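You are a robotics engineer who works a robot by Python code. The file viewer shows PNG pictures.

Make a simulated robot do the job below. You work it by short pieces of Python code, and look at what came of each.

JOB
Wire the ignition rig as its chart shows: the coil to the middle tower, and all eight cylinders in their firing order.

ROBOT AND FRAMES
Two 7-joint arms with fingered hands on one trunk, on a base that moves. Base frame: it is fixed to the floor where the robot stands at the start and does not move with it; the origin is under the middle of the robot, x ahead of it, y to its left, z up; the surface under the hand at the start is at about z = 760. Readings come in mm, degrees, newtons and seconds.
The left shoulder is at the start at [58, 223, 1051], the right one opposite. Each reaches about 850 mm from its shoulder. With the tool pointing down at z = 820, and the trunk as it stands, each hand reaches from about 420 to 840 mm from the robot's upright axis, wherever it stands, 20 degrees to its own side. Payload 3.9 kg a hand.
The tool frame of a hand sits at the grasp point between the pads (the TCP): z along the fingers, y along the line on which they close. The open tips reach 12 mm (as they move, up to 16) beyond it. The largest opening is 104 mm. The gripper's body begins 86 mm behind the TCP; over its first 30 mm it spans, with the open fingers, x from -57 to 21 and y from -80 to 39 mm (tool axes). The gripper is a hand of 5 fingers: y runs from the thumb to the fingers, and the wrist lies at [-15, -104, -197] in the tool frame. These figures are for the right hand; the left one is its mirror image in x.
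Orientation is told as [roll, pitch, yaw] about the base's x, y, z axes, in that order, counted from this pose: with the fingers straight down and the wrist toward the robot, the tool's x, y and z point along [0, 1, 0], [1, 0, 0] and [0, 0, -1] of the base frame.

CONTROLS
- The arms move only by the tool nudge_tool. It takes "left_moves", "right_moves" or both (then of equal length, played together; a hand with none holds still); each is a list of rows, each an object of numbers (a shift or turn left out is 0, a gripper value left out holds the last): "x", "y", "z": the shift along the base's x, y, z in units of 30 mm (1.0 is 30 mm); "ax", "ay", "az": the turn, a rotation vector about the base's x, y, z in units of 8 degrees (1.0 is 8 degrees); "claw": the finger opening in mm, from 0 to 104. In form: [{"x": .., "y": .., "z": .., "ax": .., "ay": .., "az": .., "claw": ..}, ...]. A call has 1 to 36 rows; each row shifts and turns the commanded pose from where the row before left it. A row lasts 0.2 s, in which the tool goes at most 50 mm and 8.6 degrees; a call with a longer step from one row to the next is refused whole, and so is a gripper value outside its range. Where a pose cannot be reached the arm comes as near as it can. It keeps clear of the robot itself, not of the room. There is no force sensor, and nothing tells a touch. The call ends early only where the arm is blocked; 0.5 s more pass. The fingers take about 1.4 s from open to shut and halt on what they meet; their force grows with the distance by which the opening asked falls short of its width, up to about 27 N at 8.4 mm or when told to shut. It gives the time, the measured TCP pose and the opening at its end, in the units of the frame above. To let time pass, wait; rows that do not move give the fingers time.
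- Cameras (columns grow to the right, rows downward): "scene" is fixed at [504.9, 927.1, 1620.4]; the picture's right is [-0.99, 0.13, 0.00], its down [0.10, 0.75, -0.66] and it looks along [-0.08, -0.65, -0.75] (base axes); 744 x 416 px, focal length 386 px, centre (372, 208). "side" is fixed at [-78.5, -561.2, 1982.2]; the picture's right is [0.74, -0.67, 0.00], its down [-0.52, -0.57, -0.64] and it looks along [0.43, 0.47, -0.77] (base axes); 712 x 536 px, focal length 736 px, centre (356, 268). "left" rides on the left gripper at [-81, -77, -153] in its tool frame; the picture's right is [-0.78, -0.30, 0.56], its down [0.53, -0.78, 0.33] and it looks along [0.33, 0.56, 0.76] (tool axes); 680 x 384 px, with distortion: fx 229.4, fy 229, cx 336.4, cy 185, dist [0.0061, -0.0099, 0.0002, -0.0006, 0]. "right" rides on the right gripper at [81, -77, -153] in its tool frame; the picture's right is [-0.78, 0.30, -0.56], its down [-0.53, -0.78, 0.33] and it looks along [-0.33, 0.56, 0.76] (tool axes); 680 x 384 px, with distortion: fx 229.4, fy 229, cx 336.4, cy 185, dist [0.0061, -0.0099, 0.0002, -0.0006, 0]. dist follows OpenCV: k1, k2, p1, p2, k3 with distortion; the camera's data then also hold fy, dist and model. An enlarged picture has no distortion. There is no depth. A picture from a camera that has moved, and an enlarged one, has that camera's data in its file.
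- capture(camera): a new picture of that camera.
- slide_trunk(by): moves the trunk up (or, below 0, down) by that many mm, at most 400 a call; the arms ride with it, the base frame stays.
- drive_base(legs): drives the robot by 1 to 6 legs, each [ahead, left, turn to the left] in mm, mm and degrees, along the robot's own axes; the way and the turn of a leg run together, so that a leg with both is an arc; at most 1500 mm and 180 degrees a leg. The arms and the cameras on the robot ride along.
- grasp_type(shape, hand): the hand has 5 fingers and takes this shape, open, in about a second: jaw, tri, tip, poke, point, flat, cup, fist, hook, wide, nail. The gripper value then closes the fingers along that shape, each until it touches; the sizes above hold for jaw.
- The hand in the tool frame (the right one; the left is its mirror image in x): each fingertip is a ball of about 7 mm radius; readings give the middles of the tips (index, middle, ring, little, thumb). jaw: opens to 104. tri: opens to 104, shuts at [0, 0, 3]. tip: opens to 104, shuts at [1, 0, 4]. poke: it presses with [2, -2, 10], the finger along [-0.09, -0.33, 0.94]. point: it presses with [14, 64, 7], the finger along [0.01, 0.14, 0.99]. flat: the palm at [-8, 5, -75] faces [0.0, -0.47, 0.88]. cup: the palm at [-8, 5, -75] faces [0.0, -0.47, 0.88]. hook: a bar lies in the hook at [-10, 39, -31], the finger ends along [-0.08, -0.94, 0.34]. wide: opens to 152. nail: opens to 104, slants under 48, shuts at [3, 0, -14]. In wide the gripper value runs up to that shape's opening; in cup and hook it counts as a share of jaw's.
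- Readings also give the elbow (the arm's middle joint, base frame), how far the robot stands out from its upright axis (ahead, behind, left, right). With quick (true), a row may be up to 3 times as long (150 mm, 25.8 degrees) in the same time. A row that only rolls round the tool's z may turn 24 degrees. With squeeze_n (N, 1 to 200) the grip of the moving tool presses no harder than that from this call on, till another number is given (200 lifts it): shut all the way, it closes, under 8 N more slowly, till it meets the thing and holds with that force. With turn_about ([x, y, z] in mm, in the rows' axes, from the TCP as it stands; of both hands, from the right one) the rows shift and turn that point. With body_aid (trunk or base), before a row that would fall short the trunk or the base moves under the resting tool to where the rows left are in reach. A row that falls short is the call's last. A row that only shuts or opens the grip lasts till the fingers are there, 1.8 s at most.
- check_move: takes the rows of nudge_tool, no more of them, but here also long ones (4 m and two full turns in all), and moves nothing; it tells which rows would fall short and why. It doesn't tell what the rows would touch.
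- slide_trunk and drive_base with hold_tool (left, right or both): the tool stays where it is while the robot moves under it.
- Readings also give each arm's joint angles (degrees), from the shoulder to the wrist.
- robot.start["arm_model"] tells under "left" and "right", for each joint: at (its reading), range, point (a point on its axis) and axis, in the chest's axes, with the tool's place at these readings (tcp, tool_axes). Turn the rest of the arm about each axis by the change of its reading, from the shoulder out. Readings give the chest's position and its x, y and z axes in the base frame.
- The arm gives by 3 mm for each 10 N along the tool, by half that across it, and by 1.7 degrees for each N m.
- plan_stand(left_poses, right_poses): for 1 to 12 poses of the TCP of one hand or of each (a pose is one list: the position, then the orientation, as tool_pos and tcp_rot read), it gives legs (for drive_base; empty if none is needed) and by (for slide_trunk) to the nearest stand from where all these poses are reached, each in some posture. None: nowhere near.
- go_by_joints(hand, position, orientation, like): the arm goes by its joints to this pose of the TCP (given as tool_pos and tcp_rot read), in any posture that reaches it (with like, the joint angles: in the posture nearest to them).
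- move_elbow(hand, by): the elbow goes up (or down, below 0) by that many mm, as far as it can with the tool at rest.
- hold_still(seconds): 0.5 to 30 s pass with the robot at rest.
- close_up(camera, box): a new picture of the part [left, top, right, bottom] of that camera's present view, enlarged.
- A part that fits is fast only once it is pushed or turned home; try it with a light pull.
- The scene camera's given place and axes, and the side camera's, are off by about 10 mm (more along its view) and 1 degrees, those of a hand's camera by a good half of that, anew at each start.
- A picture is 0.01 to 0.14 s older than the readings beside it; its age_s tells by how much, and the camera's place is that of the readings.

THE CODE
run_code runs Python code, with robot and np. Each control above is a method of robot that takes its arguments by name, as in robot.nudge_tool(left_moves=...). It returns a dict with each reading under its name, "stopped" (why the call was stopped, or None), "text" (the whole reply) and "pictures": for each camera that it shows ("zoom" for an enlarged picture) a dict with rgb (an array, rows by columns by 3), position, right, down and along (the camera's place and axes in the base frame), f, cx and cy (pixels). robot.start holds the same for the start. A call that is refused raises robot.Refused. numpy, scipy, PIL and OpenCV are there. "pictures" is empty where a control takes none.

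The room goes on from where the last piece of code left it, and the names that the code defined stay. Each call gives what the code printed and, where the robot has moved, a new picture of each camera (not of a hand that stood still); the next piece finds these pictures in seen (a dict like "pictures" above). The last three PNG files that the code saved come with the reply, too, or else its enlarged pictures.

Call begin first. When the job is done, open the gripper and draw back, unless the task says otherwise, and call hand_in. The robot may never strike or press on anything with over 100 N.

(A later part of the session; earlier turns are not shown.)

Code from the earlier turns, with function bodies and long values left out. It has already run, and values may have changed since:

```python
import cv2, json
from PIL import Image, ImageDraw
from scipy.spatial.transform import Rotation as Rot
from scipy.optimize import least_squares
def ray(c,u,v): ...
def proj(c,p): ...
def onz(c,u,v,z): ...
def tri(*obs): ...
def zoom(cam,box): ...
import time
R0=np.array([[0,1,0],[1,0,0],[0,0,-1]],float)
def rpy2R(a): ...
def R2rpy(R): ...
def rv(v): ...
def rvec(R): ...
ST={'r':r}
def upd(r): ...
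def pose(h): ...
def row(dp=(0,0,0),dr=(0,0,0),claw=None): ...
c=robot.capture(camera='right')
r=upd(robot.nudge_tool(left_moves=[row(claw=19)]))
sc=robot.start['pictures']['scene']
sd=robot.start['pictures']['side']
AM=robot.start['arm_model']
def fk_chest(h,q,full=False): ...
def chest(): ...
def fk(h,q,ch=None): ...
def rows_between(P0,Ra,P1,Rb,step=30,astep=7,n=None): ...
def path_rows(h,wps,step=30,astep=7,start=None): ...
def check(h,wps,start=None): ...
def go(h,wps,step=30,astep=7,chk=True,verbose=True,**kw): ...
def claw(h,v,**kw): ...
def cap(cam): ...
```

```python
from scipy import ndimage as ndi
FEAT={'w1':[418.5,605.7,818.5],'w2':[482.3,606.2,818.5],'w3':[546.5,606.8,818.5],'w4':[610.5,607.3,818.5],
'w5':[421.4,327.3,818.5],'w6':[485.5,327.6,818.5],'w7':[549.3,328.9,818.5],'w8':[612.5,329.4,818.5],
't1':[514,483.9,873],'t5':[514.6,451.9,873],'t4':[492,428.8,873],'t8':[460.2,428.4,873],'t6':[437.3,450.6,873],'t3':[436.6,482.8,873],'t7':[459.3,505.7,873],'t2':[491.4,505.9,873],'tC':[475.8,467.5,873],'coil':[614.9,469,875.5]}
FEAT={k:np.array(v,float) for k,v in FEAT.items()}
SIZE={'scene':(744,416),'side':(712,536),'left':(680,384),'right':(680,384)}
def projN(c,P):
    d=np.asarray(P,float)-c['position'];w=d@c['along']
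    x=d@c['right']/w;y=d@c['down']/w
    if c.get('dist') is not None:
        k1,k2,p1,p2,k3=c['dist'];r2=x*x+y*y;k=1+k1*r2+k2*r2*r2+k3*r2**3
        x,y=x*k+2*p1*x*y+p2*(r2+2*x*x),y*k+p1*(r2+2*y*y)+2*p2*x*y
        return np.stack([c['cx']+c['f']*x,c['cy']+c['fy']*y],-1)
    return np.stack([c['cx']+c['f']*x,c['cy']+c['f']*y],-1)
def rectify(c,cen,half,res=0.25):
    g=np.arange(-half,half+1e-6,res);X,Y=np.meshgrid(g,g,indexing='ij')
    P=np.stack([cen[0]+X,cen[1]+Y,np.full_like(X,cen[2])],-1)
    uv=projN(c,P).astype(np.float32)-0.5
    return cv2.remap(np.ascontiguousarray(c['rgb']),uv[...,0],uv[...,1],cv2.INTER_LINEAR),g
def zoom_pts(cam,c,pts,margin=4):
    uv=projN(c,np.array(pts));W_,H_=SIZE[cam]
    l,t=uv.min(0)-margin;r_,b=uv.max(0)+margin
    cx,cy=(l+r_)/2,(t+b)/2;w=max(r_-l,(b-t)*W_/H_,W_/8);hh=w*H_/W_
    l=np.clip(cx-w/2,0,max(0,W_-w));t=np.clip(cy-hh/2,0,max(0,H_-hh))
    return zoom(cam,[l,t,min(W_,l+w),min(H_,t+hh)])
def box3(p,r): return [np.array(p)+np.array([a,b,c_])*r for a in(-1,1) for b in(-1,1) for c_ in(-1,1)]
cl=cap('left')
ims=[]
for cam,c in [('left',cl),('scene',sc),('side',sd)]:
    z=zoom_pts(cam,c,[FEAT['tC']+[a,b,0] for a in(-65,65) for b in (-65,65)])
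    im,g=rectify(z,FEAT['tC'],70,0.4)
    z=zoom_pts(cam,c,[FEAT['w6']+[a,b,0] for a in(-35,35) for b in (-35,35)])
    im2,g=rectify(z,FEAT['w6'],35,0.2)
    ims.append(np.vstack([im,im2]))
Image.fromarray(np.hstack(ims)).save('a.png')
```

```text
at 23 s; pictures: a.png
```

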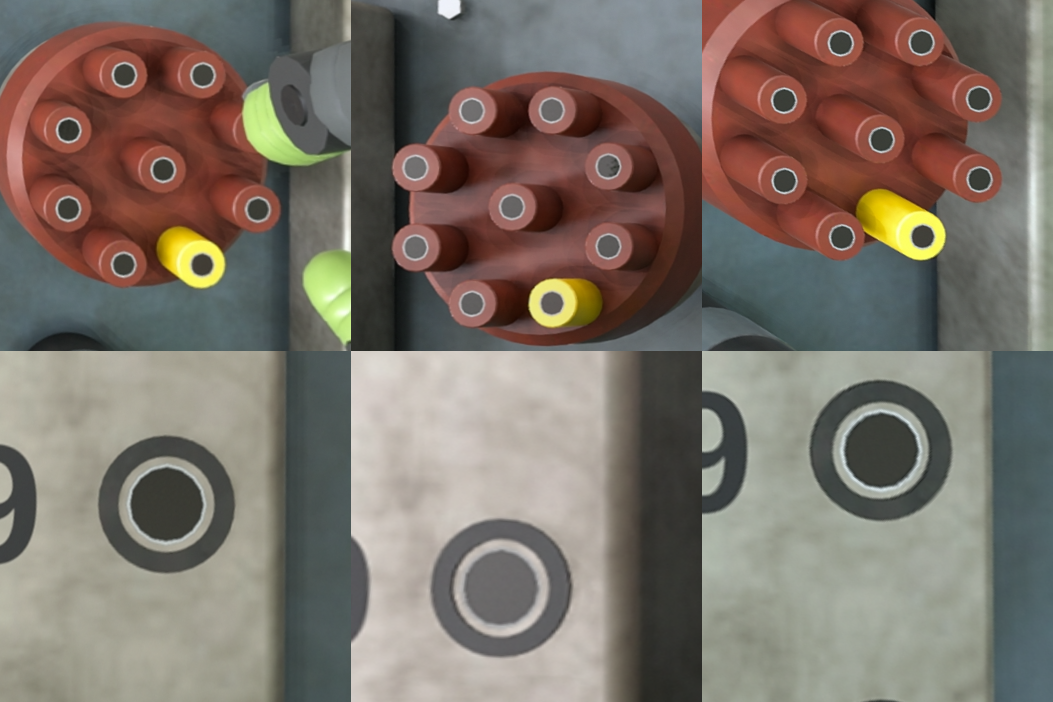

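```python
def templ(kind,res):
    Rr=7 if kind=='t' else 16
    g=np.arange(-Rr,Rr+1e-6,res);X,Y=np.meshgrid(g,g,indexing='ij');rr=np.hypot(X,Y)
    if kind=='t': T=np.exp(-((rr-4.6)/0.55)**2)
    else:
        s=lambda a:1/(1+np.exp(-a/0.2))
        T=1-s(7.3-rr)-s(rr-9.6)*s(13.6-rr)
    return T.astype(np.float32)
def resp(z,cen,half,kind,res=0.2):
    Rr=7 if kind=='t' else 16
    im,g=rectify(z,cen,half+Rr,res)
    ch=(im.min(2) if kind=='t' else im.mean(2)).astype(np.float32)
    m=cv2.matchTemplate(ch,templ(kind,res),cv2.TM_CCOEFF_NORMED)
    return m,-half+res*np.arange(m.shape[0])
def peak(m,g):
    i,j=np.unravel_index(np.argmax(m),m.shape);s=m[i,j];res=g[1]-g[0];di=dj=0
    if 0<i<m.shape[0]-1 and 0<j<m.shape[1]-1:
        di=0.5*(m[i-1,j]-m[i+1,j])/(m[i-1,j]-2*s+m[i+1,j]);dj=0.5*(m[i,j-1]-m[i,j+1])/(m[i,j-1]-2*s+m[i,j+1])
    else: s=0
    return np.array([g[i]+di*res,g[j]+dj*res,0]),float(s)
def inview(cam,c,p,m=8):
    if (p-c['position'])@c['along']<30: return False
    u,v=projN(c,p);return m<u<SIZE[cam][0]-m and m<v<SIZE[cam][1]-m
OBS=[]  # (view idx, feat, normalized x,y)
VIEWS=[]
def corr(c,cam): return c   # replaced after calibration
def survey(cam,search=22,keys=None,store=True,thr=0.55):
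    c0=cap(cam);c=corr(c0,cam);vi=len(VIEWS);out={}
    if store: VIEWS.append({'cam':cam,'c':{k:v for k,v in c0.items() if k!='rgb'},'pose':pose(cam) if cam in('left','right') else None})
    groups=[[k for k in FEAT if k[0]=='t'],['coil'],['w1','w2'],['w3','w4'],['w5','w6'],['w7','w8']]
    for gp in groups:
        gp=[k for k in gp if inview(cam,c,FEAT[k]) and (keys is None or k in keys)]
        if not gp: continue
        kind='w' if gp[0][0]=='w' else 't';mm=search+(14 if kind=='w' else 6)
        z=corr(zoom_pts(cam,c,[FEAT[k]+[a,b,0] for k in gp for a in(-mm,mm) for b in(-mm,mm)],0),cam)
        Ms=[resp(z,FEAT[k],search,kind) for k in gp]
        tot=sum(ndi.maximum_filter(np.clip(m,0,1)**2,9) for m,g in Ms);tot=ndi.gaussian_filter(tot,2)
        off,_=peak(tot,Ms[0][1])
        for k in gp:
            m,g=resp(z,FEAT[k]+off,3,kind);d,s=peak(m,g)
            if s>thr:
                p=FEAT[k]+off+d;dd=p-z['position'];xy=np.array([dd@z['right'],dd@z['down']])/(dd@z['along'])
                out[k]=(p,s)
                if store: OBS.append((vi,k,xy,np.linalg.norm(dd)))
    print(cam,len(out),' '.join(f"{k}:({(p-FEAT[k])[0]:.1f},{(p-FEAT[k])[1]:.1f})" for k,(p,s) in out.items()))
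    return out
t0=time.time()
for cam in ['left','scene','side']: survey(cam)
print(time.time()-t0)
go('left',[([470,560,1020],rpy2R([0,0,35]))]);survey('left')
go('left',[([480,600,1000],rpy2R([-20,0,10]))]);survey('left')
Image.new('RGB',(8,8)).save('a.png')
```

```text
left 15 t1:(-2.3,-5.7) t5:(-3.1,-5.1) t4:(-2.8,-4.1) t8:(-2.4,-3.6) t6:(-1.6,-3.5) t3:(-0.8,-4.3) t2:(-1.9,-5.4) tC:(-2.1,-4.9) coil:(-6.0,-8.2) w1:(1.1,-5.6) w2:(-0.1,-6.3) w5:(-3.0,-1.3) w6:(-4.4,-1.8) w7:(-5.6,-3.3) w8:(-6.0,-4.1)
scene 17 t5:(12.5,-6.1) t4:(12.7,-5.7) t8:(12.5,-5.3) t6:(12.6,-4.9) t3:(13.1,-5.1) t7:(12.9,-5.3) t2:(12.8,-5.5) tC:(12.6,-5.7) coil:(12.6,-5.7) w1:(13.9,-4.7) w2:(13.7,-5.1) w3:(13.2,-5.5) w4:(13.0,-5.8) w5:(12.8,-4.6) w6:(12.3,-5.0) w7:(12.2,-6.3) w8:(12.8,-6.9)
side 18 t1:(-13.7,1.7) t5:(-14.0,1.4) t4:(-14.0,1.5) t8:(-14.3,1.7) t6:(-14.4,2.2) t3:(-13.9,2.3) t7:(-14.1,2.4) t2:(-14.0,2.4) tC:(-14.2,1.7) coil:(-14.8,-1.3) w1:(-14.7,3.3) w2:(-14.5,3.2) w3:(-14.7,3.0) w4:(-14.7,2.8) w5:(-15.1,0.5) w6:(-15.2,0.7) w7:(-15.1,-0.2) w8:(-14.3,-0.2)
17.249024868011475
left at [ 468.9  559.4 1021.3] [-0.4  0.  34.8] err [-1.1 -0.6  1.3] [-0.3 -0.2 -0.2] q [100.1, 83.0, -60.7, 94.2, 66.7, -92.2, 39.3] elb [111.4, 546.5, 1067.9]
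left 18 t1:(-3.1,0.1) t5:(-3.8,0.8) t4:(-3.5,1.8) t8:(-3.0,2.3) t6:(-2.2,2.4) t3:(-1.4,1.5) t7:(-1.8,0.7) t2:(-2.5,0.4) tC:(-2.8,1.0) coil:(-6.8,-1.2) w1:(0.3,0.0) w2:(-0.9,-0.8) w3:(-2.6,-1.8) w4:(-4.1,-2.6) w5:(-3.7,4.8) w6:(-5.3,4.3) w7:(-6.7,2.7) w8:(-7.4,2.0)
left at [ 480.8  598.8 1001.3] [-19.9  -0.3  10. ] err [ 0.8 -1.2  1.3] [ 0.2 -0.3  0. ] q [94.5, 84.3, -59.2, 67.1, 100.9, -78.3, -0.6] elb [107.9, 545.2, 1062.1]
left 18 t1:(-1.3,-0.8) t5:(-2.0,-0.1) t4:(-1.6,0.9) t8:(-1.2,1.5) t6:(-0.3,1.5) t3:(0.5,0.6) t7:(0.0,-0.2) t2:(-0.7,-0.6) tC:(-1.0,0.1) coil:(-5.2,-1.1) w1:(2.4,-1.3) w2:(1.1,-2.1) w3:(-0.4,-2.9) w4:(-1.9,-3.7) w5:(-1.5,3.7) w6:(-3.1,3.1) w7:(-4.4,1.6) w8:(-5.0,0.7)
at 26 s; pictures: scene, left, side, a.png
```

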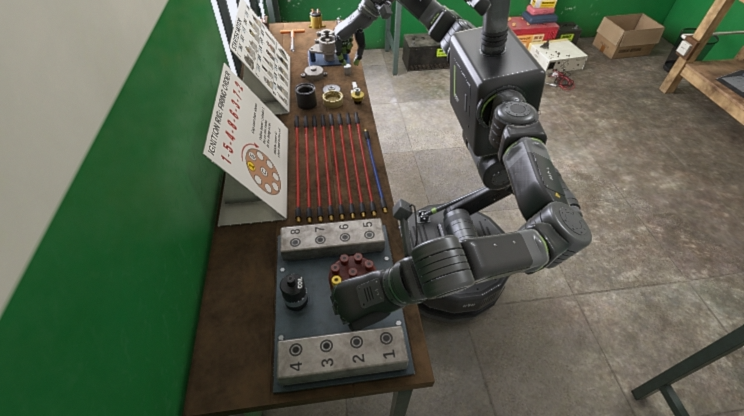

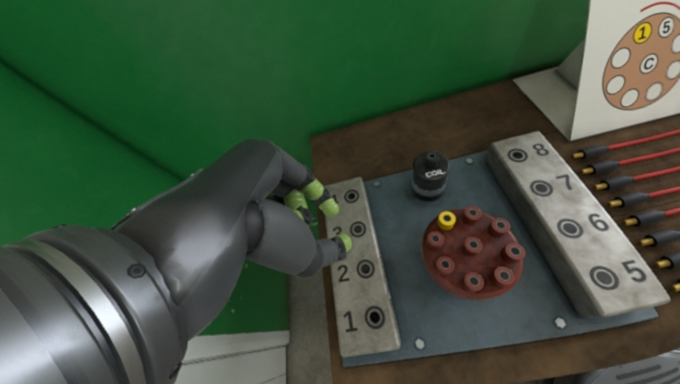

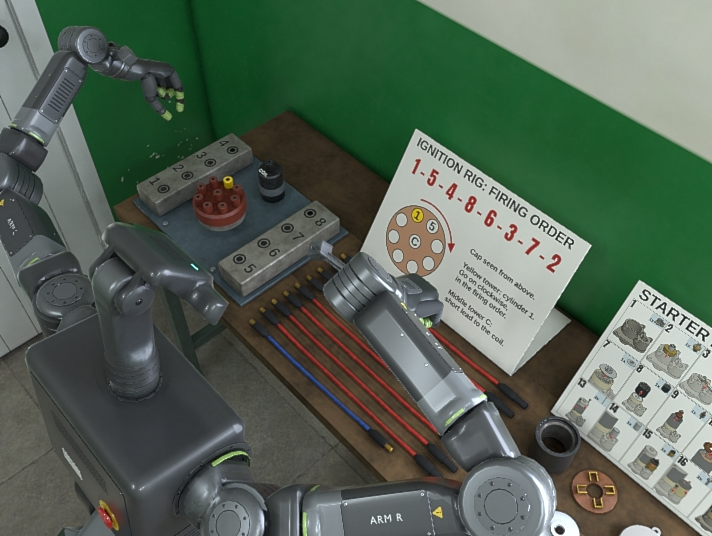

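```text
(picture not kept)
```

```python
def unit(v): v=np.asarray(v,float);return v/np.linalg.norm(v)
def Rins(h,cfg,psi,th):
    p,t=np.radians([psi,th]);z=np.array([np.cos(t)*np.cos(p),np.cos(t)*np.sin(p),-np.sin(t)])
    xu=np.array([np.sin(t)*np.cos(p),np.sin(t)*np.sin(p),np.cos(t)])
    x=xu if (h=='right')==(cfg=='B') else -xu
    return np.stack([x,np.cross(z,x),z],1)
P=np.array([520,480,1130.])
ds=unit(P-sc['position']);dd=unit(P-sd['position'])
zz=unit(np.cross(ds,dd));zz*=np.sign(zz[0]);print(zz)
for nm,y in [('+ds',ds),('-ds',-ds),('+dd',dd),('-dd',-dd)]:
    R=np.stack([np.cross(y,zz),y,zz],1);ok,t=check('left',[(P,R)]);print(nm,R2rpy(R),ok,t[:300])
for cfg in 'AB':
  for psi in [-90,-45,0,45]:
    ok,t=check('left',[([476,467,1000],Rins('left',cfg,psi,45))]);print(cfg,psi,ok,'' if ok else t[:300])
```

```text
[ 0.9 -0.3  0.3]
+ds [115.5  47.6 -88.1] True every row is in reach
left fingertips at the last pose, as now bent (base frame): [[524.0, 471.0, 1118.0], [473.0, 492.0, 1124.0], [459.0, 486.0, 1133.0], [448.0, 481.0, 1139.0], [522.0, 493.0, 1142.0]]
-ds [-115.5  -47.6   91.9] True every row is in reach
left fingertips at the last pose, as now bent (base frame): [[523.0, 491.0, 1142.0], [481.0, 499.0, 1107.0], [480.0, 510.0, 1093.0], [478.0, 519.0, 1083.0], [523.0, 470.0, 1117.0]]
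+dd [-110.8   35.4   60.1] True every row is in reach
left fingertips at the last pose, as now bent (base frame): [[530.0, 493.0, 1122.0], [476.0, 487.0, 1111.0], [468.0, 477.0, 1098.0], [461.0, 471.0, 1088.0], [516.0, 469.0, 1140.0]]
-dd [ 110.8  -35.4 -119.9] True every row is in reach
left fingertips at the last pose, as now bent (base frame): [[517.0, 469.0, 1139.0], [478.0, 504.0, 1120.0], [472.0, 519.0, 1128.0], [465.0, 529.0, 1134.0], [530.0, 493.0, 1120.0]]
A -90 False left hand would fall short: row 2, 3 (row 2: joint 3, 6 at its end (1 is at the shoulder); short by 4.0 mm and 6.0 degrees; no clear posture reaches the last pose from here; it does with the base 71.0 mm ahead and 71.0 to the left and the trunk moved by 150.0; it does with the tool turned by [0.0, -
A -45 True 
A 0 True 
A 45 True 
B -90 True 
B -45 True 
B 0 True 
B 45 False left hand would fall short: row 3 (row 3: joint 6, 7 at its end (1 is at the shoulder); short by 14.0 mm and 12.0 degrees; another posture of the arm reaches the last pose; with body_aid the robot looks for a place from which the rows are in reach)
left fingertips at the last pose, as now bent (base
at 26 s; pictures: scene, side
```

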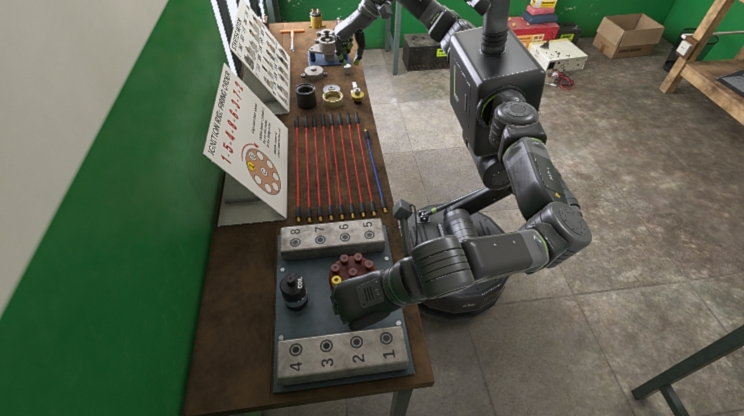

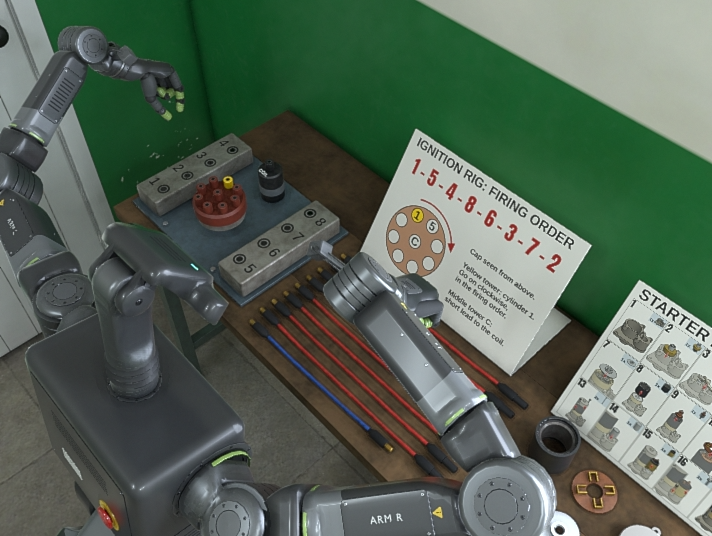

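```python
def quiet(): Image.new('RGB',(4,4)).save('a.png')
go('left',[([480,560,1060],None),([500,560,1020],Rins('left','A',10,50))]);survey('left')
go('left',[([520,560,1000],Rins('left','A',-20,70))]);survey('left')
go('left',[([480,520,1040],rpy2R([0,0,0])),([480,500,1000],Rins('left','B',-90,60))]);survey('left')
go('left',[([500,500,980],Rins('left','B',-45,45))]);survey('left')
go('left',[([520,480,980],Rins('left','B',0,45))]);survey('left')
quiet()
```

```text
left at [ 500.4  562.1 1018.4] [ 40.4  -0.1 -80. ] err [ 0.4  2.1 -1.6] [-0.  -0.4  0. ] q [85.4, 84.3, -51.2, 70.9, 121.3, -80.2, -104.6] elb [103.5, 547.3, 1061.3]
left 16 t5:(-3.2,-7.2) t4:(-2.9,-6.1) t8:(-2.3,-5.6) t6:(-1.3,-5.7) t3:(-0.4,-6.7) t7:(-0.8,-7.6) t2:(-1.6,-7.9) tC:(-2.0,-7.1) coil:(-8.7,-7.4) w1:(2.0,-8.8) w2:(0.8,-9.6) w3:(-0.9,-10.5) w4:(-2.5,-11.3) w6:(-4.4,-3.5) w7:(-6.1,-5.0) w8:(-7.0,-5.6)
NOT OK left hand would fall short: row 1 (row 1: joint 6 at its end (1 is at the shoulder); short by 7.0 mm and 8.0 degrees; no clear posture reaches the last pose from here; it does with the base 100.0 mm ahead and 0.0 to the left; it does with the tool turned by [27.0, -10.0, 10.0] degrees about the base axes; with body_aid the robot looks for a place from which the rows are in reach)
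left fingertips at the last pose, as now bent (base frame): [[514.0, 545.0, 996.0], [513.0, 566.0, 1047.0], [526.0, 565.0, 1060.0], [534.0, 563.0, 1071.0], [526.0, 576.0, 997.0]]
Traceback (most recent call last):
  File "code12", line 4, in <module>
    go('left',[([520,560,1000],Rins('left','A',-20,70))]);survey('left')
    ~~^^^^^^^^^^^^^^^^^^^^^^^^^^^^^^^^^^^^^^^^^^^^^^^^^^^
  File "code8", line 22, in go
    print('NOT OK',t);raise RuntimeError('unreachable')
                      ^^^^^^^^^^^^^^^^^^^^^^^^^^^^^^^^^
RuntimeError: unreachable
at 30 s; pictures: scene, left, side, 115_zoom.png, 116_zoom.png, 117_zoom.png
```

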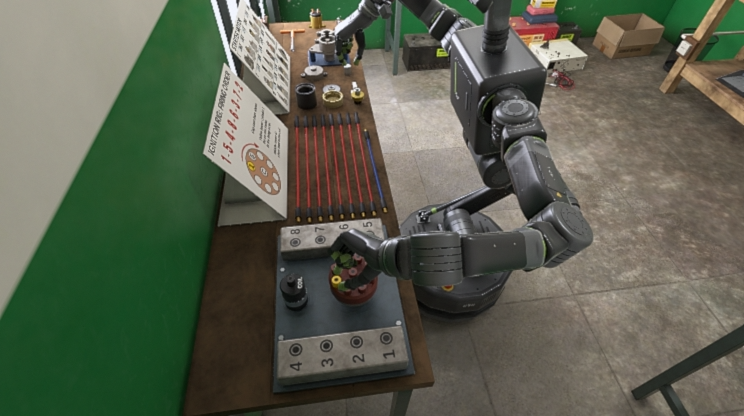

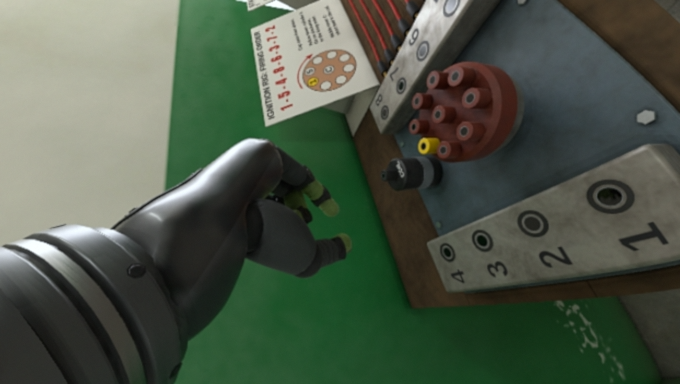

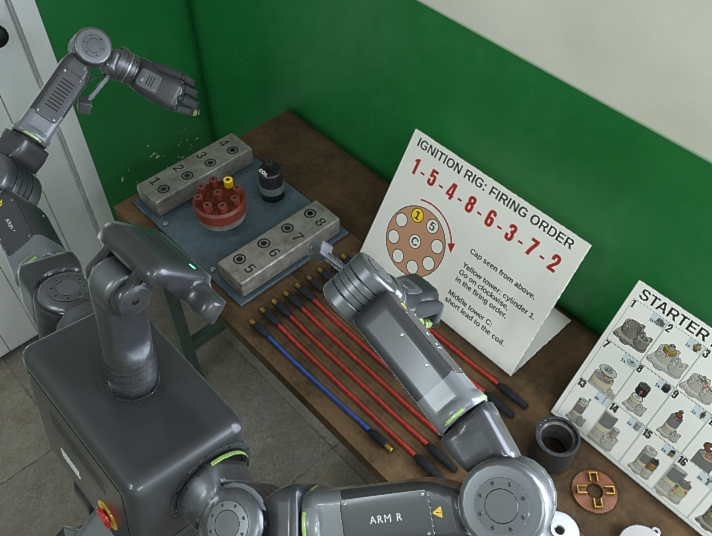

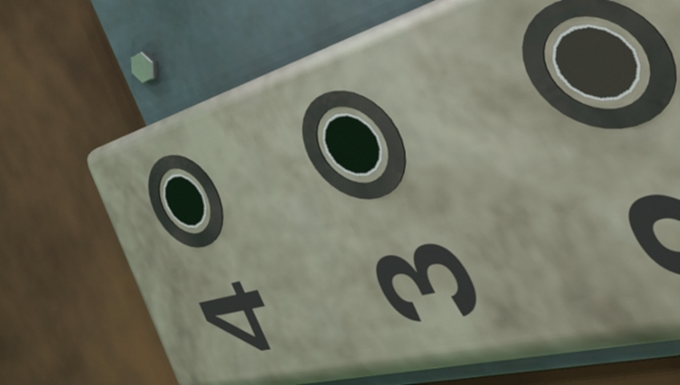

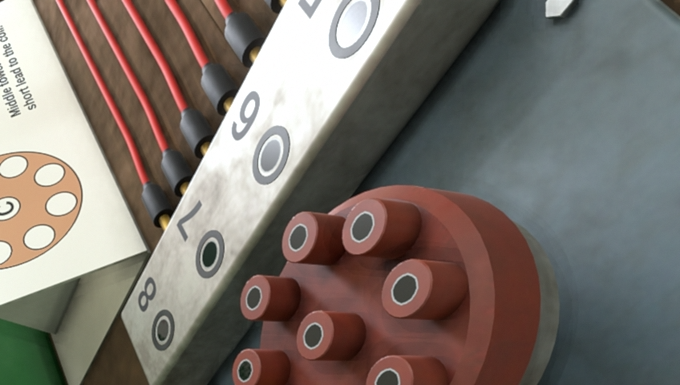

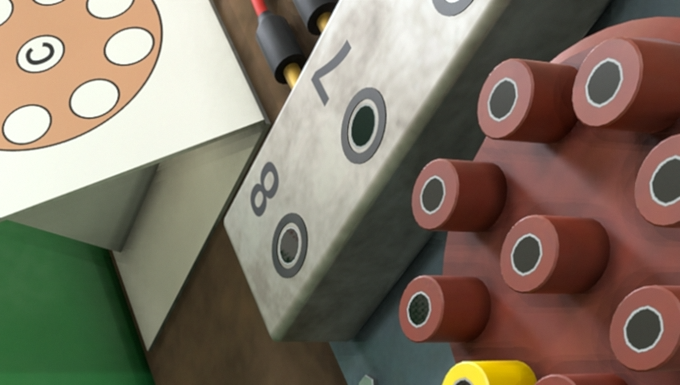

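```python
def quiet(): Image.new('RGB',(4,4)).save('a.png')
def tryv(h,wps):
    try: go(h,wps);survey(h)
    except RuntimeError as e: print(e)
tryv('left',[([500,540,1040],rpy2R([-10,0,0])),([480,500,1000],Rins('left','B',-90,60))])
tryv('left',[([500,500,980],Rins('left','B',-45,45))])
tryv('left',[([520,480,980],Rins('left','B',0,45))])
quiet()
```

```text
left at [480.3 500.  999. ] [-30.6   0.2   0.3] err [ 0.3  0.  -1. ] [-0.6  0.2  0.3] q [80.9, 85.7, -51.4, 78.7, 114.7, -74.6, 3.5] elb [95.4, 549.8, 1061.5]
left 14 t5:(-1.9,-3.0) t4:(-1.5,-1.9) t8:(-0.9,-1.3) t6:(-0.1,-1.4) t3:(0.8,-2.3) t7:(0.2,-3.2) tC:(-0.8,-2.8) coil:(-5.4,-4.5) w1:(2.7,-4.4) w2:(1.3,-5.1) w5:(-1.2,1.3) w6:(-2.9,0.7) w7:(-4.2,-0.8) w8:(-5.0,-1.6)
left at [498.7 499.  981.5] [-44.9   0.   44.6] err [-1.3 -1.   1.5] [ 0.1  0.1 -0.4] q [74.0, 101.2, -60.2, 106.7, 84.6, -39.0, 72.6] elb [15.9, 548.8, 1086.9]
left 13 t1:(-2.2,-3.9) t5:(-2.9,-3.0) t4:(-2.5,-1.9) t8:(-1.8,-1.3) t6:(-0.8,-1.4) t3:(0.0,-2.5) t7:(-0.6,-3.5) t2:(-1.6,-4.0) tC:(-1.7,-2.9) coil:(-6.9,-4.8) w6:(-3.6,1.3) w7:(-5.5,-0.4) w8:(-6.4,-1.2)
left at [520.  482.4 979.2] [-45.   0.  90.] err [ 0.   2.4 -0.8] [ 0.  0. -0.] q [74.8, 80.0, -53.8, 119.3, 37.1, -93.3, 135.6] elb [125.0, 542.4, 1042.5]
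left 8 t5:(-4.8,-1.0) t4:(-4.3,0.2) t8:(-3.6,0.7) t6:(-2.7,0.6) t3:(-1.9,-0.4) tC:(-3.5,-0.8) coil:(-8.1,-3.4) w4:(-5.1,-4.3)
at 38 s; pictures: scene, left, side
```

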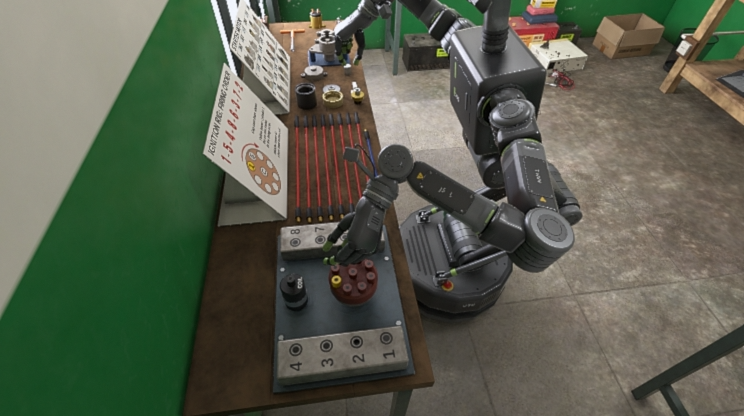

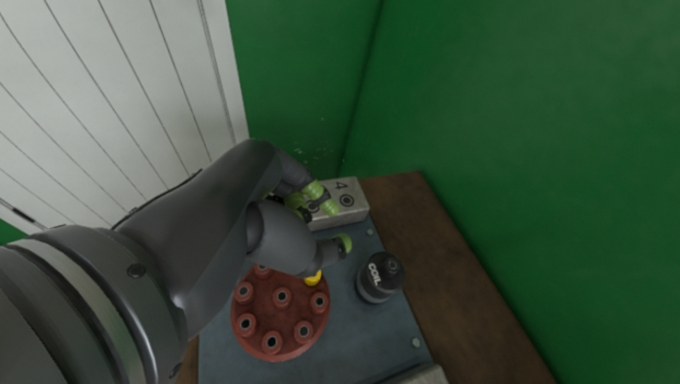

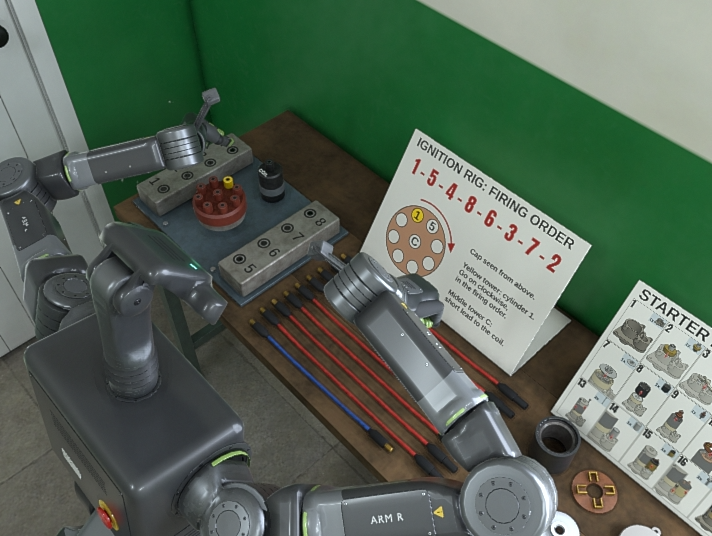

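```python
P=np.array([520,480,1130.])
R=np.stack([np.cross(dd,zz),dd,zz],1)
go('left',[([520,480,1080],None),(P,R)])
def planeview(cam,P,e1,e2,r1,r2,res=0.4,grid=20,corrf=True):
    c=corr(cap(cam),cam)
    z=corr(zoom_pts(cam,c,[P+a*e1+b*e2 for a in r1 for b in r2]),cam)
    a=np.arange(r1[0],r1[1],res);b=np.arange(r2[0],r2[1],res);A,B=np.meshgrid(a,b)
    uv=projN(z,P+A[...,None]*e1+B[...,None]*e2).astype(np.float32)-0.5
    im=cv2.remap(np.ascontiguousarray(z['rgb']),uv[...,0],uv[...,1],cv2.INTER_LINEAR)
    if grid:
        ov=im.copy()
        for v in range(int(np.ceil(r1[0]/grid))*grid,int(r1[1]),grid):
            i=int(round((v-r1[0])/res));cv2.line(ov,(i,0),(i,im.shape[0]),(255,255,0) if v else (0,255,255),1);cv2.putText(im,str(v),(i+2,10),0,0.35,(255,255,255),1)
        for v in range(int(np.ceil(r2[0]/grid))*grid,int(r2[1]),grid):
            i=int(round((v-r2[0])/res));cv2.line(ov,(0,i),(im.shape[1],i),(255,255,0) if v else (0,255,255),1);cv2.putText(im,str(v),(2,i-2),0,0.35,(255,255,255),1)
        im=cv2.addWeighted(im,0.7,ov,0.3,0)
    return im
# bundle adjustment
def cam_axes(c): return np.stack([c['right'],c['down'],c['along']],1)
CAL={k:np.zeros(6) for k in SIZE}
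def corr(c,cam):
    A=cam_axes(c);d=CAL[cam];A2=A@rv(d[3:]);c=dict(c)
    c['position']=np.array(c['position'])+A@d[:3];c['right'],c['down'],c['along']=A2.T;return c
def bundle(sp=0.5,sr=0.08):
    keys=list(FEAT);cams=list(SIZE);hv=[i for i,v in enumerate(VIEWS) if v['cam'] in('left','right')]
    x0=np.concatenate([np.ravel([FEAT[k] for k in keys]),np.ravel([CAL[c] for c in cams]),np.zeros(6*len(hv))])
    nf=3*len(keys)
    byv={}
    for vi,k,xy,dist in OBS: byv.setdefault(vi,[]).append((keys.index(k),xy,dist))
    byv={vi:(np.array([a[0] for a in l]),np.array([a[1] for a in l]),np.array([a[2] for a in l])) for vi,l in byv.items()}
    nob=len(OBS)*2
    def f(x):
        F=x[:nf].reshape(-1,3);C=x[nf:nf+24].reshape(4,6);V=x[nf+24:].reshape(-1,6);out=[]
        for vi,(ix,xy,dist) in byv.items():
            v=VIEWS[vi];A=cam_axes(v['c']);d=C[cams.index(v['cam'])];p=v['c']['position']+A@d[:3];A=A@rv(d[3:])
            if vi in hv:
                e=V[hv.index(vi)];Pt=v['pose'][0];E=rv(e[3:]);p=Pt+e[:3]+E@(p-Pt);A=E@A
            q=(F[ix]-p)@A;out.append(((q[:,:2]/q[:,2:]-xy)*dist[:,None]/0.12).ravel())
        out.append((C/np.array([10,10,15,1,1,1])).ravel());out.append((V/np.array([sp]*3+[sr]*3)).ravel())
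        return np.concatenate(out)
    s=least_squares(f,x0,loss='soft_l1',f_scale=2)
    x=s.x;res=f(x)[:nob]*0.12
    for i,k in enumerate(keys): FEAT[k]=x[3*i:3*i+3].copy()
    for i,c in enumerate(cams): CAL[c]=x[nf+6*i:nf+6*i+6].copy()
    cov=np.sqrt(np.diag(np.linalg.inv(s.jac.T@s.jac)))
    with np.printoptions(precision=2):
        print('rms',res.std(),'max',abs(res).max(),'feat sd',cov[3*16:3*17])
        for i,c in enumerate(cams): print(c,CAL[c],'sd',cov[nf+6*i:nf+6*i+6])
        print(x[nf+24:].reshape(-1,6))
    print({k:FEAT[k].round(1).tolist() for k in keys})
bundle()
P,R=pose('left')
a=planeview('side',P,R[:,2],R[:,0],(-230,40),(-120,100));b=planeview('scene',P,R[:,2],R[:,1],(-230,40),(-150,90))
Image.fromarray(a).save('a.png');Image.fromarray(b).save('b.png')
```

```text
left at [ 518.5  477.9 1130.2] [-110.6   35.4   60.5] err [-1.5 -2.1  0.2] [0.1 0.2 0.3] q [167.9, 104.8, -133.3, 123.0, 40.3, -49.3, 173.5] elb [45.2, 544.9, 982.4]
rms 0.02804719310403575 max 0.20625719935335574 feat sd [0.49 0.43 0.76]
scene [ 6.94 -2.05 -4.1  -0.06  0.7  -0.06] sd [1.11 1.23 2.35 0.07 0.07 0.08]
side [-4.04  6.35 -1.73  0.11  0.56  0.35] sd [2.   2.34 4.79 0.07 0.06 0.09]
left [ 2.13  0.75 -9.47 -0.13 -0.12 -0.13] sd [0.44 0.41 1.01 0.06 0.05 0.09]
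right [ 0.  0. -0. -0. -0.  0.] sd [10. 10. 15.  1.  1.  1.]
[[ 0.05  0.11  0.12  0.05  0.01 -0.02]
 [-0.09 -0.43  0.08 -0.02 -0.1  -0.01]
 [ 0.16 -0.41 -0.8   0.01  0.02 -0.04]
 [-0.44  1.03  1.54 -0.03 -0.    0.07]
 [ 0.3  -1.22 -0.28 -0.05  0.02 -0.04]
 [ 0.19  1.53  0.23  0.03  0.04  0.01]
 [-0.16 -0.12 -0.38  0.01  0.01  0.02]]
{'w1': [414.7, 602.2, 814.9], 'w2': [478.9, 602.1, 815.0], 'w3': [543.2, 602.1, 814.9], 'w4': [607.4, 602.0, 814.9], 'w5': [414.5, 321.2, 814.5], 'w6': [478.7, 321.2, 814.5], 'w7': [542.9, 321.1, 814.5], 'w8': [607.2, 321.1, 814.5], 't1': [509.8, 477.7, 870.0], 't5': [509.7, 445.4, 870.0], 't4': [486.9, 422.6, 870.0], 't8': [454.6, 422.6, 870.0], 't6': [431.8, 445.5, 870.0], 't3': [431.9, 477.7, 870.0], 't7': [454.7, 500.5, 870.1], 't2': [486.9, 500.5, 870.1], 'tC': [470.8, 461.6, 870.0], 'coil': [611.3, 461.5, 870.0]}
at 42 s; pictures: scene, left, side, a.png, b.png
```

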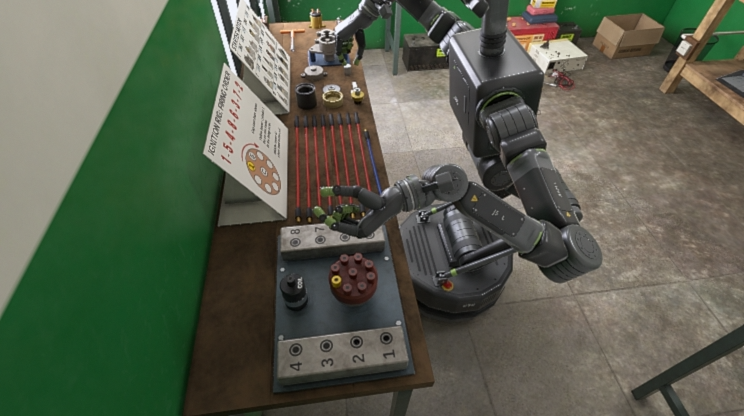

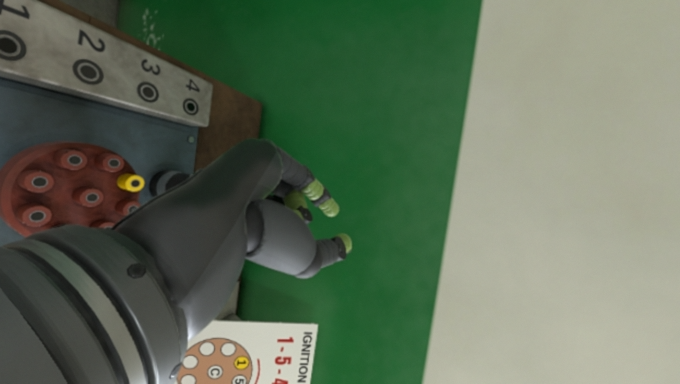

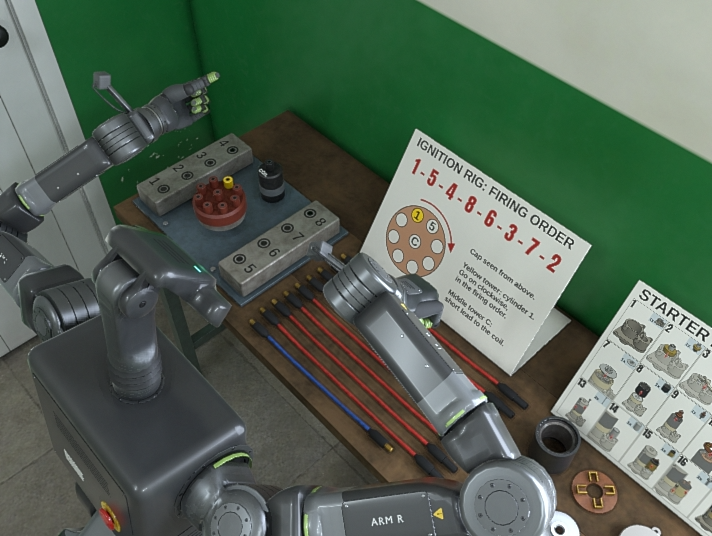

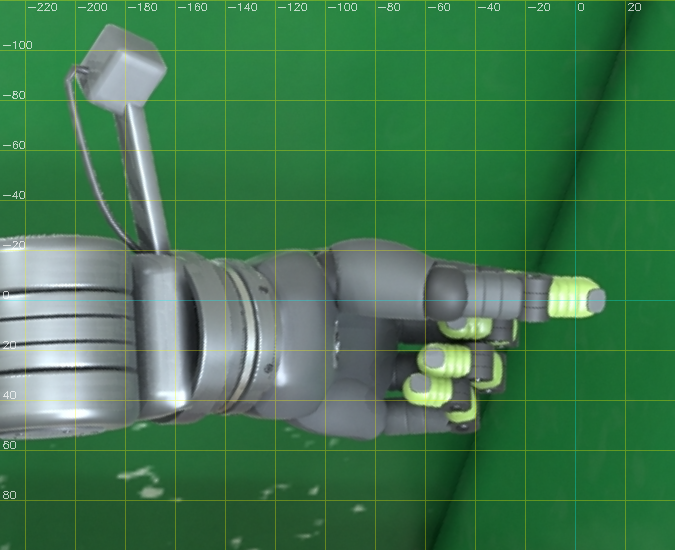

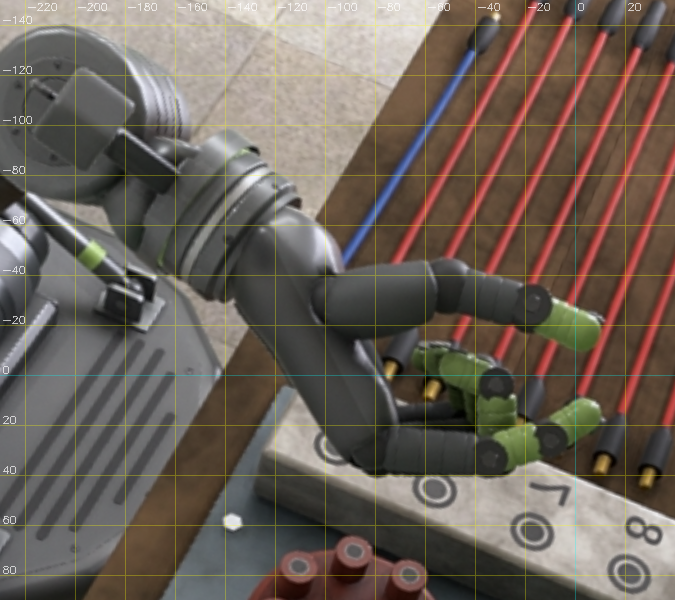

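```python
go('left',[([500,480,1080],Rins('left','B',-30,45)),([480,380,1020],rpy2R([-30,0,0])),([490,230,920],rpy2R([-30,0,0]))])
survey('left')
go('right',[([490,-290,950],rpy2R([30,0,0]))])
ex,ey,ez=np.eye(3)
a=planeview('left',np.array([0,0,769.5]),ex,-ey,(330,680),(-270,-130),0.35)
b=planeview('right',np.array([0,0,769.5]),ex,-ey,(330,680),(110,310),0.35)
Image.fromarray(a).save('a.png');Image.fromarray(b).save('b.png')
```

```text
left at [491.1 230.6 917.7] [-30.1   0.1  -0.1] err [ 1.1  0.6 -2.3] [-0.1  0.1 -0.1] q [128.4, 74.3, -118.4, 119.5, 86.2, -40.8, 58.2] elb [150.0, 532.6, 1098.2]
left 2 w5:(0.5,-0.1) w6:(0.8,-0.1)
right at [ 488.6 -290.4  951.5] [29.9  0.1  0.1] err [-1.4 -0.4  1.5] [-0.1  0.1  0.1] q [103.4, 81.8, -83.4, 113.6, 96.0, -53.5, 42.2] elb [123.4, -542.8, 1063.7]
at 51 s; pictures: scene, right, left, side, a.png, b.png
```

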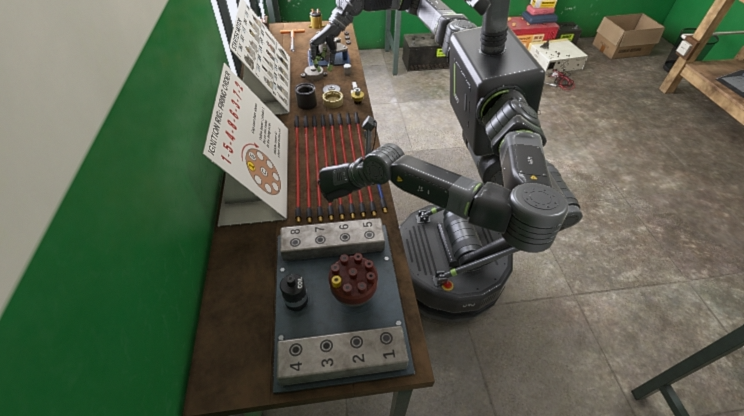

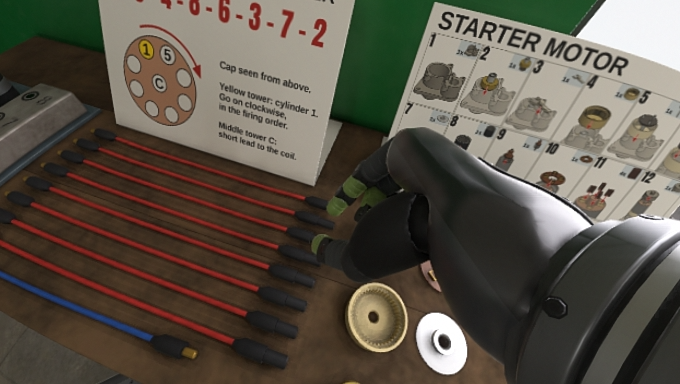

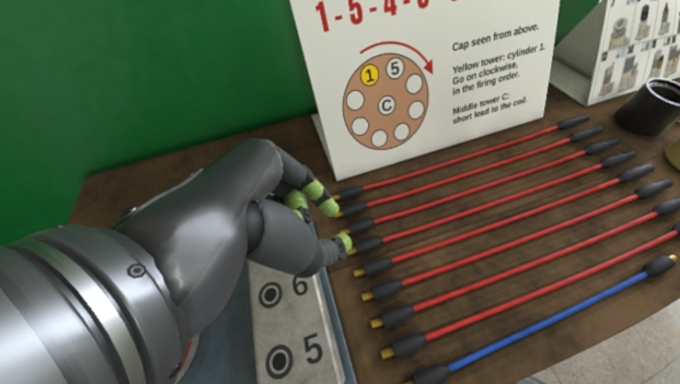

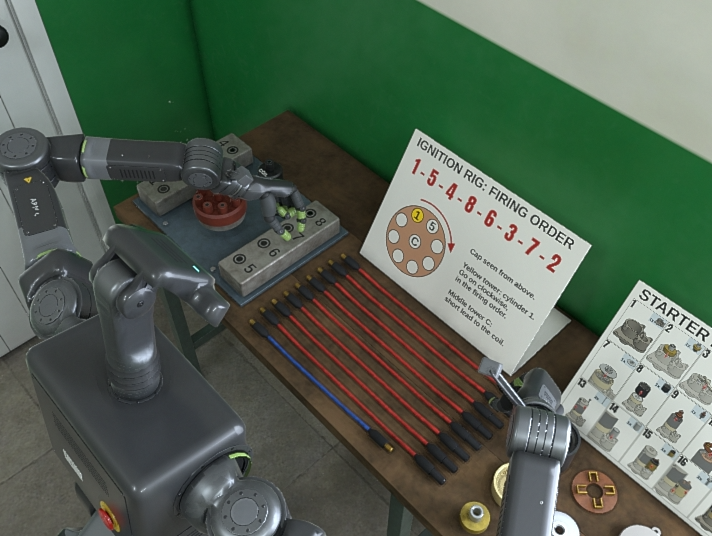

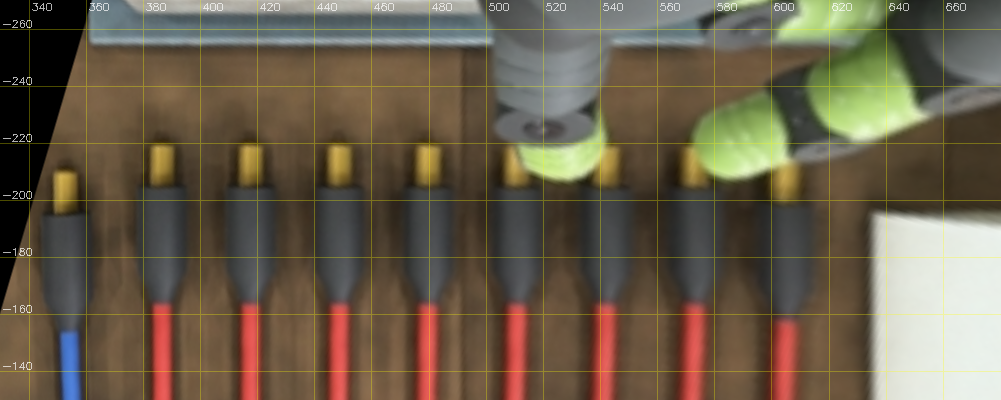

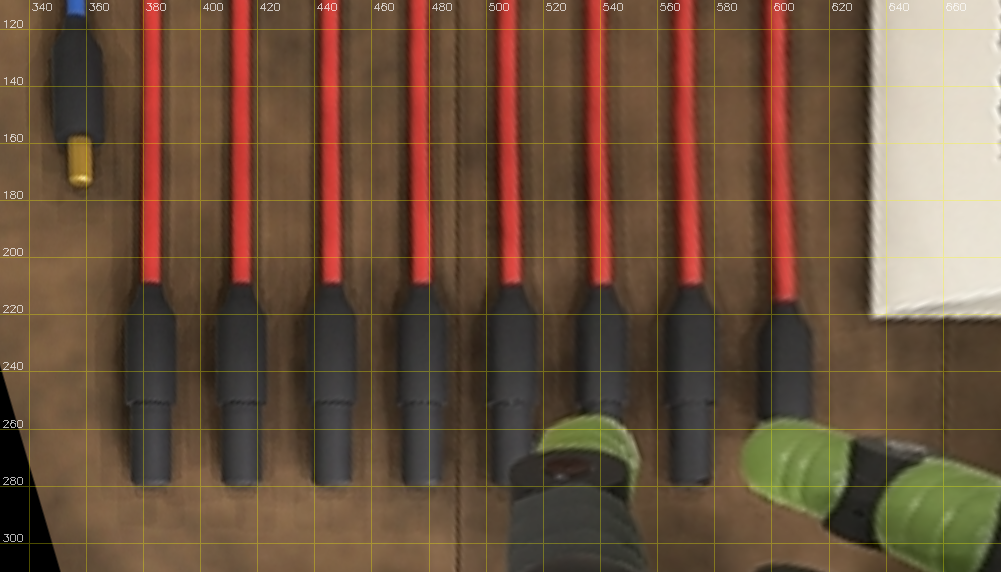

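```python
go('left',[([470,260,1030],rpy2R([-30,0,0]))])
go('right',[([470,-220,1030],rpy2R([30,0,0]))])
def drive(dx,dy,dth=0,**kw):
    r=upd(robot.drive_base(legs=[[float(dx),float(dy),float(dth)]],**kw))
    print('base',r['robot x, y, heading'],'L',r['left_tool_pos'],'R',r['right_tool_pos'],'out',r['stands out'],'t',r['time']);return r
def drive_to(x,y,th=0,**kw):
    bx,by,bh=ST['r']['robot x, y, heading'];d=rv([0,0,-bh])@np.array([x-bx,y-by,0])
    return drive(d[0],d[1],0 if abs(th-bh)<1.0 else th-bh,**kw)
drive_to(0,400)
survey('left')
tryv('right',[([480,330,1010],rpy2R([25,0,0]))])
tryv('right',[([480,430,980],Rins('right','B',60,45))])
quiet()
```

```text
left at [ 470.7  260.6 1030. ] [-30.    0.   -0.1] err [0.7 0.6 0. ] [ 0.   0.  -0.1] q [137.9, 77.8, -106.5, 115.4, 102.4, -59.7, 49.5] elb [126.9, 538.5, 1107.2]
right at [ 471. -220. 1029.] [30.3  0.   0. ] err [ 1.  0. -1.] [0.3 0.  0. ] q [109.7, 73.2, -76.6, 118.5, 93.3, -64.2, 59.3] elb [161.0, -534.9, 1087.6]
base [0.7, 396.1, -0.1] L [469.4, 659.6, 1030.2] R [473.4, 180.7, 1030.2] out [515.0, 420.0, 609.0, 601.0] t 57.5
left 18 t1:(1.7,-1.1) t5:(1.7,-1.1) t4:(1.6,-1.1) t8:(1.6,-1.0) t6:(1.6,-1.0) t3:(1.6,-1.0) t7:(1.6,-1.0) t2:(1.7,-1.0) tC:(1.6,-1.1) coil:(1.9,-1.2) w1:(1.8,-0.9) w2:(1.8,-0.9) w3:(1.8,-1.0) w4:(2.0,-1.1) w5:(1.6,-1.0) w6:(1.6,-1.1) w7:(1.8,-1.2) w8:(1.9,-1.5)
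right at [ 479.5  326.5 1009.4] [24.9  0.2  0.1] err [-0.5 -3.5 -0.6] [-0.1  0.2  0.1] q [115.2, 47.6, -81.8, 120.9, 77.7, -71.2, 86.8] elb [286.3, -53.1, 1117.3]
right 16 t1:(-1.3,6.6) t5:(-1.2,6.0) t4:(-1.5,5.7) t8:(-2.0,5.9) t6:(-2.4,6.4) t3:(-2.4,7.0) t7:(-2.0,7.3) t2:(-1.6,7.2) tC:(-1.7,6.5) coil:(-0.6,5.8) w1:(-3.8,9.0) w2:(-2.8,8.4) w3:(-2.2,7.8) w4:(-1.9,7.2) w5:(-3.4,3.9) w6:(-2.5,4.0)
right at [479.6 432.  980.4] [ 45.1  -0.3 -30.4] err [-0.4  2.   0.4] [-0.1 -0.3 -0.4] q [107.8, 25.0, -85.4, 127.5, 44.8, -91.3, 147.6] elb [363.8, 54.9, 1096.7]
right 8 t8:(1.9,2.9) t7:(1.6,5.2) t2:(2.4,5.2) tC:(2.1,4.1) coil:(4.4,4.6) w2:(0.7,8.0) w3:(1.9,7.9) w4:(2.8,7.9)
at 62 s; pictures: scene, right, left, side
```

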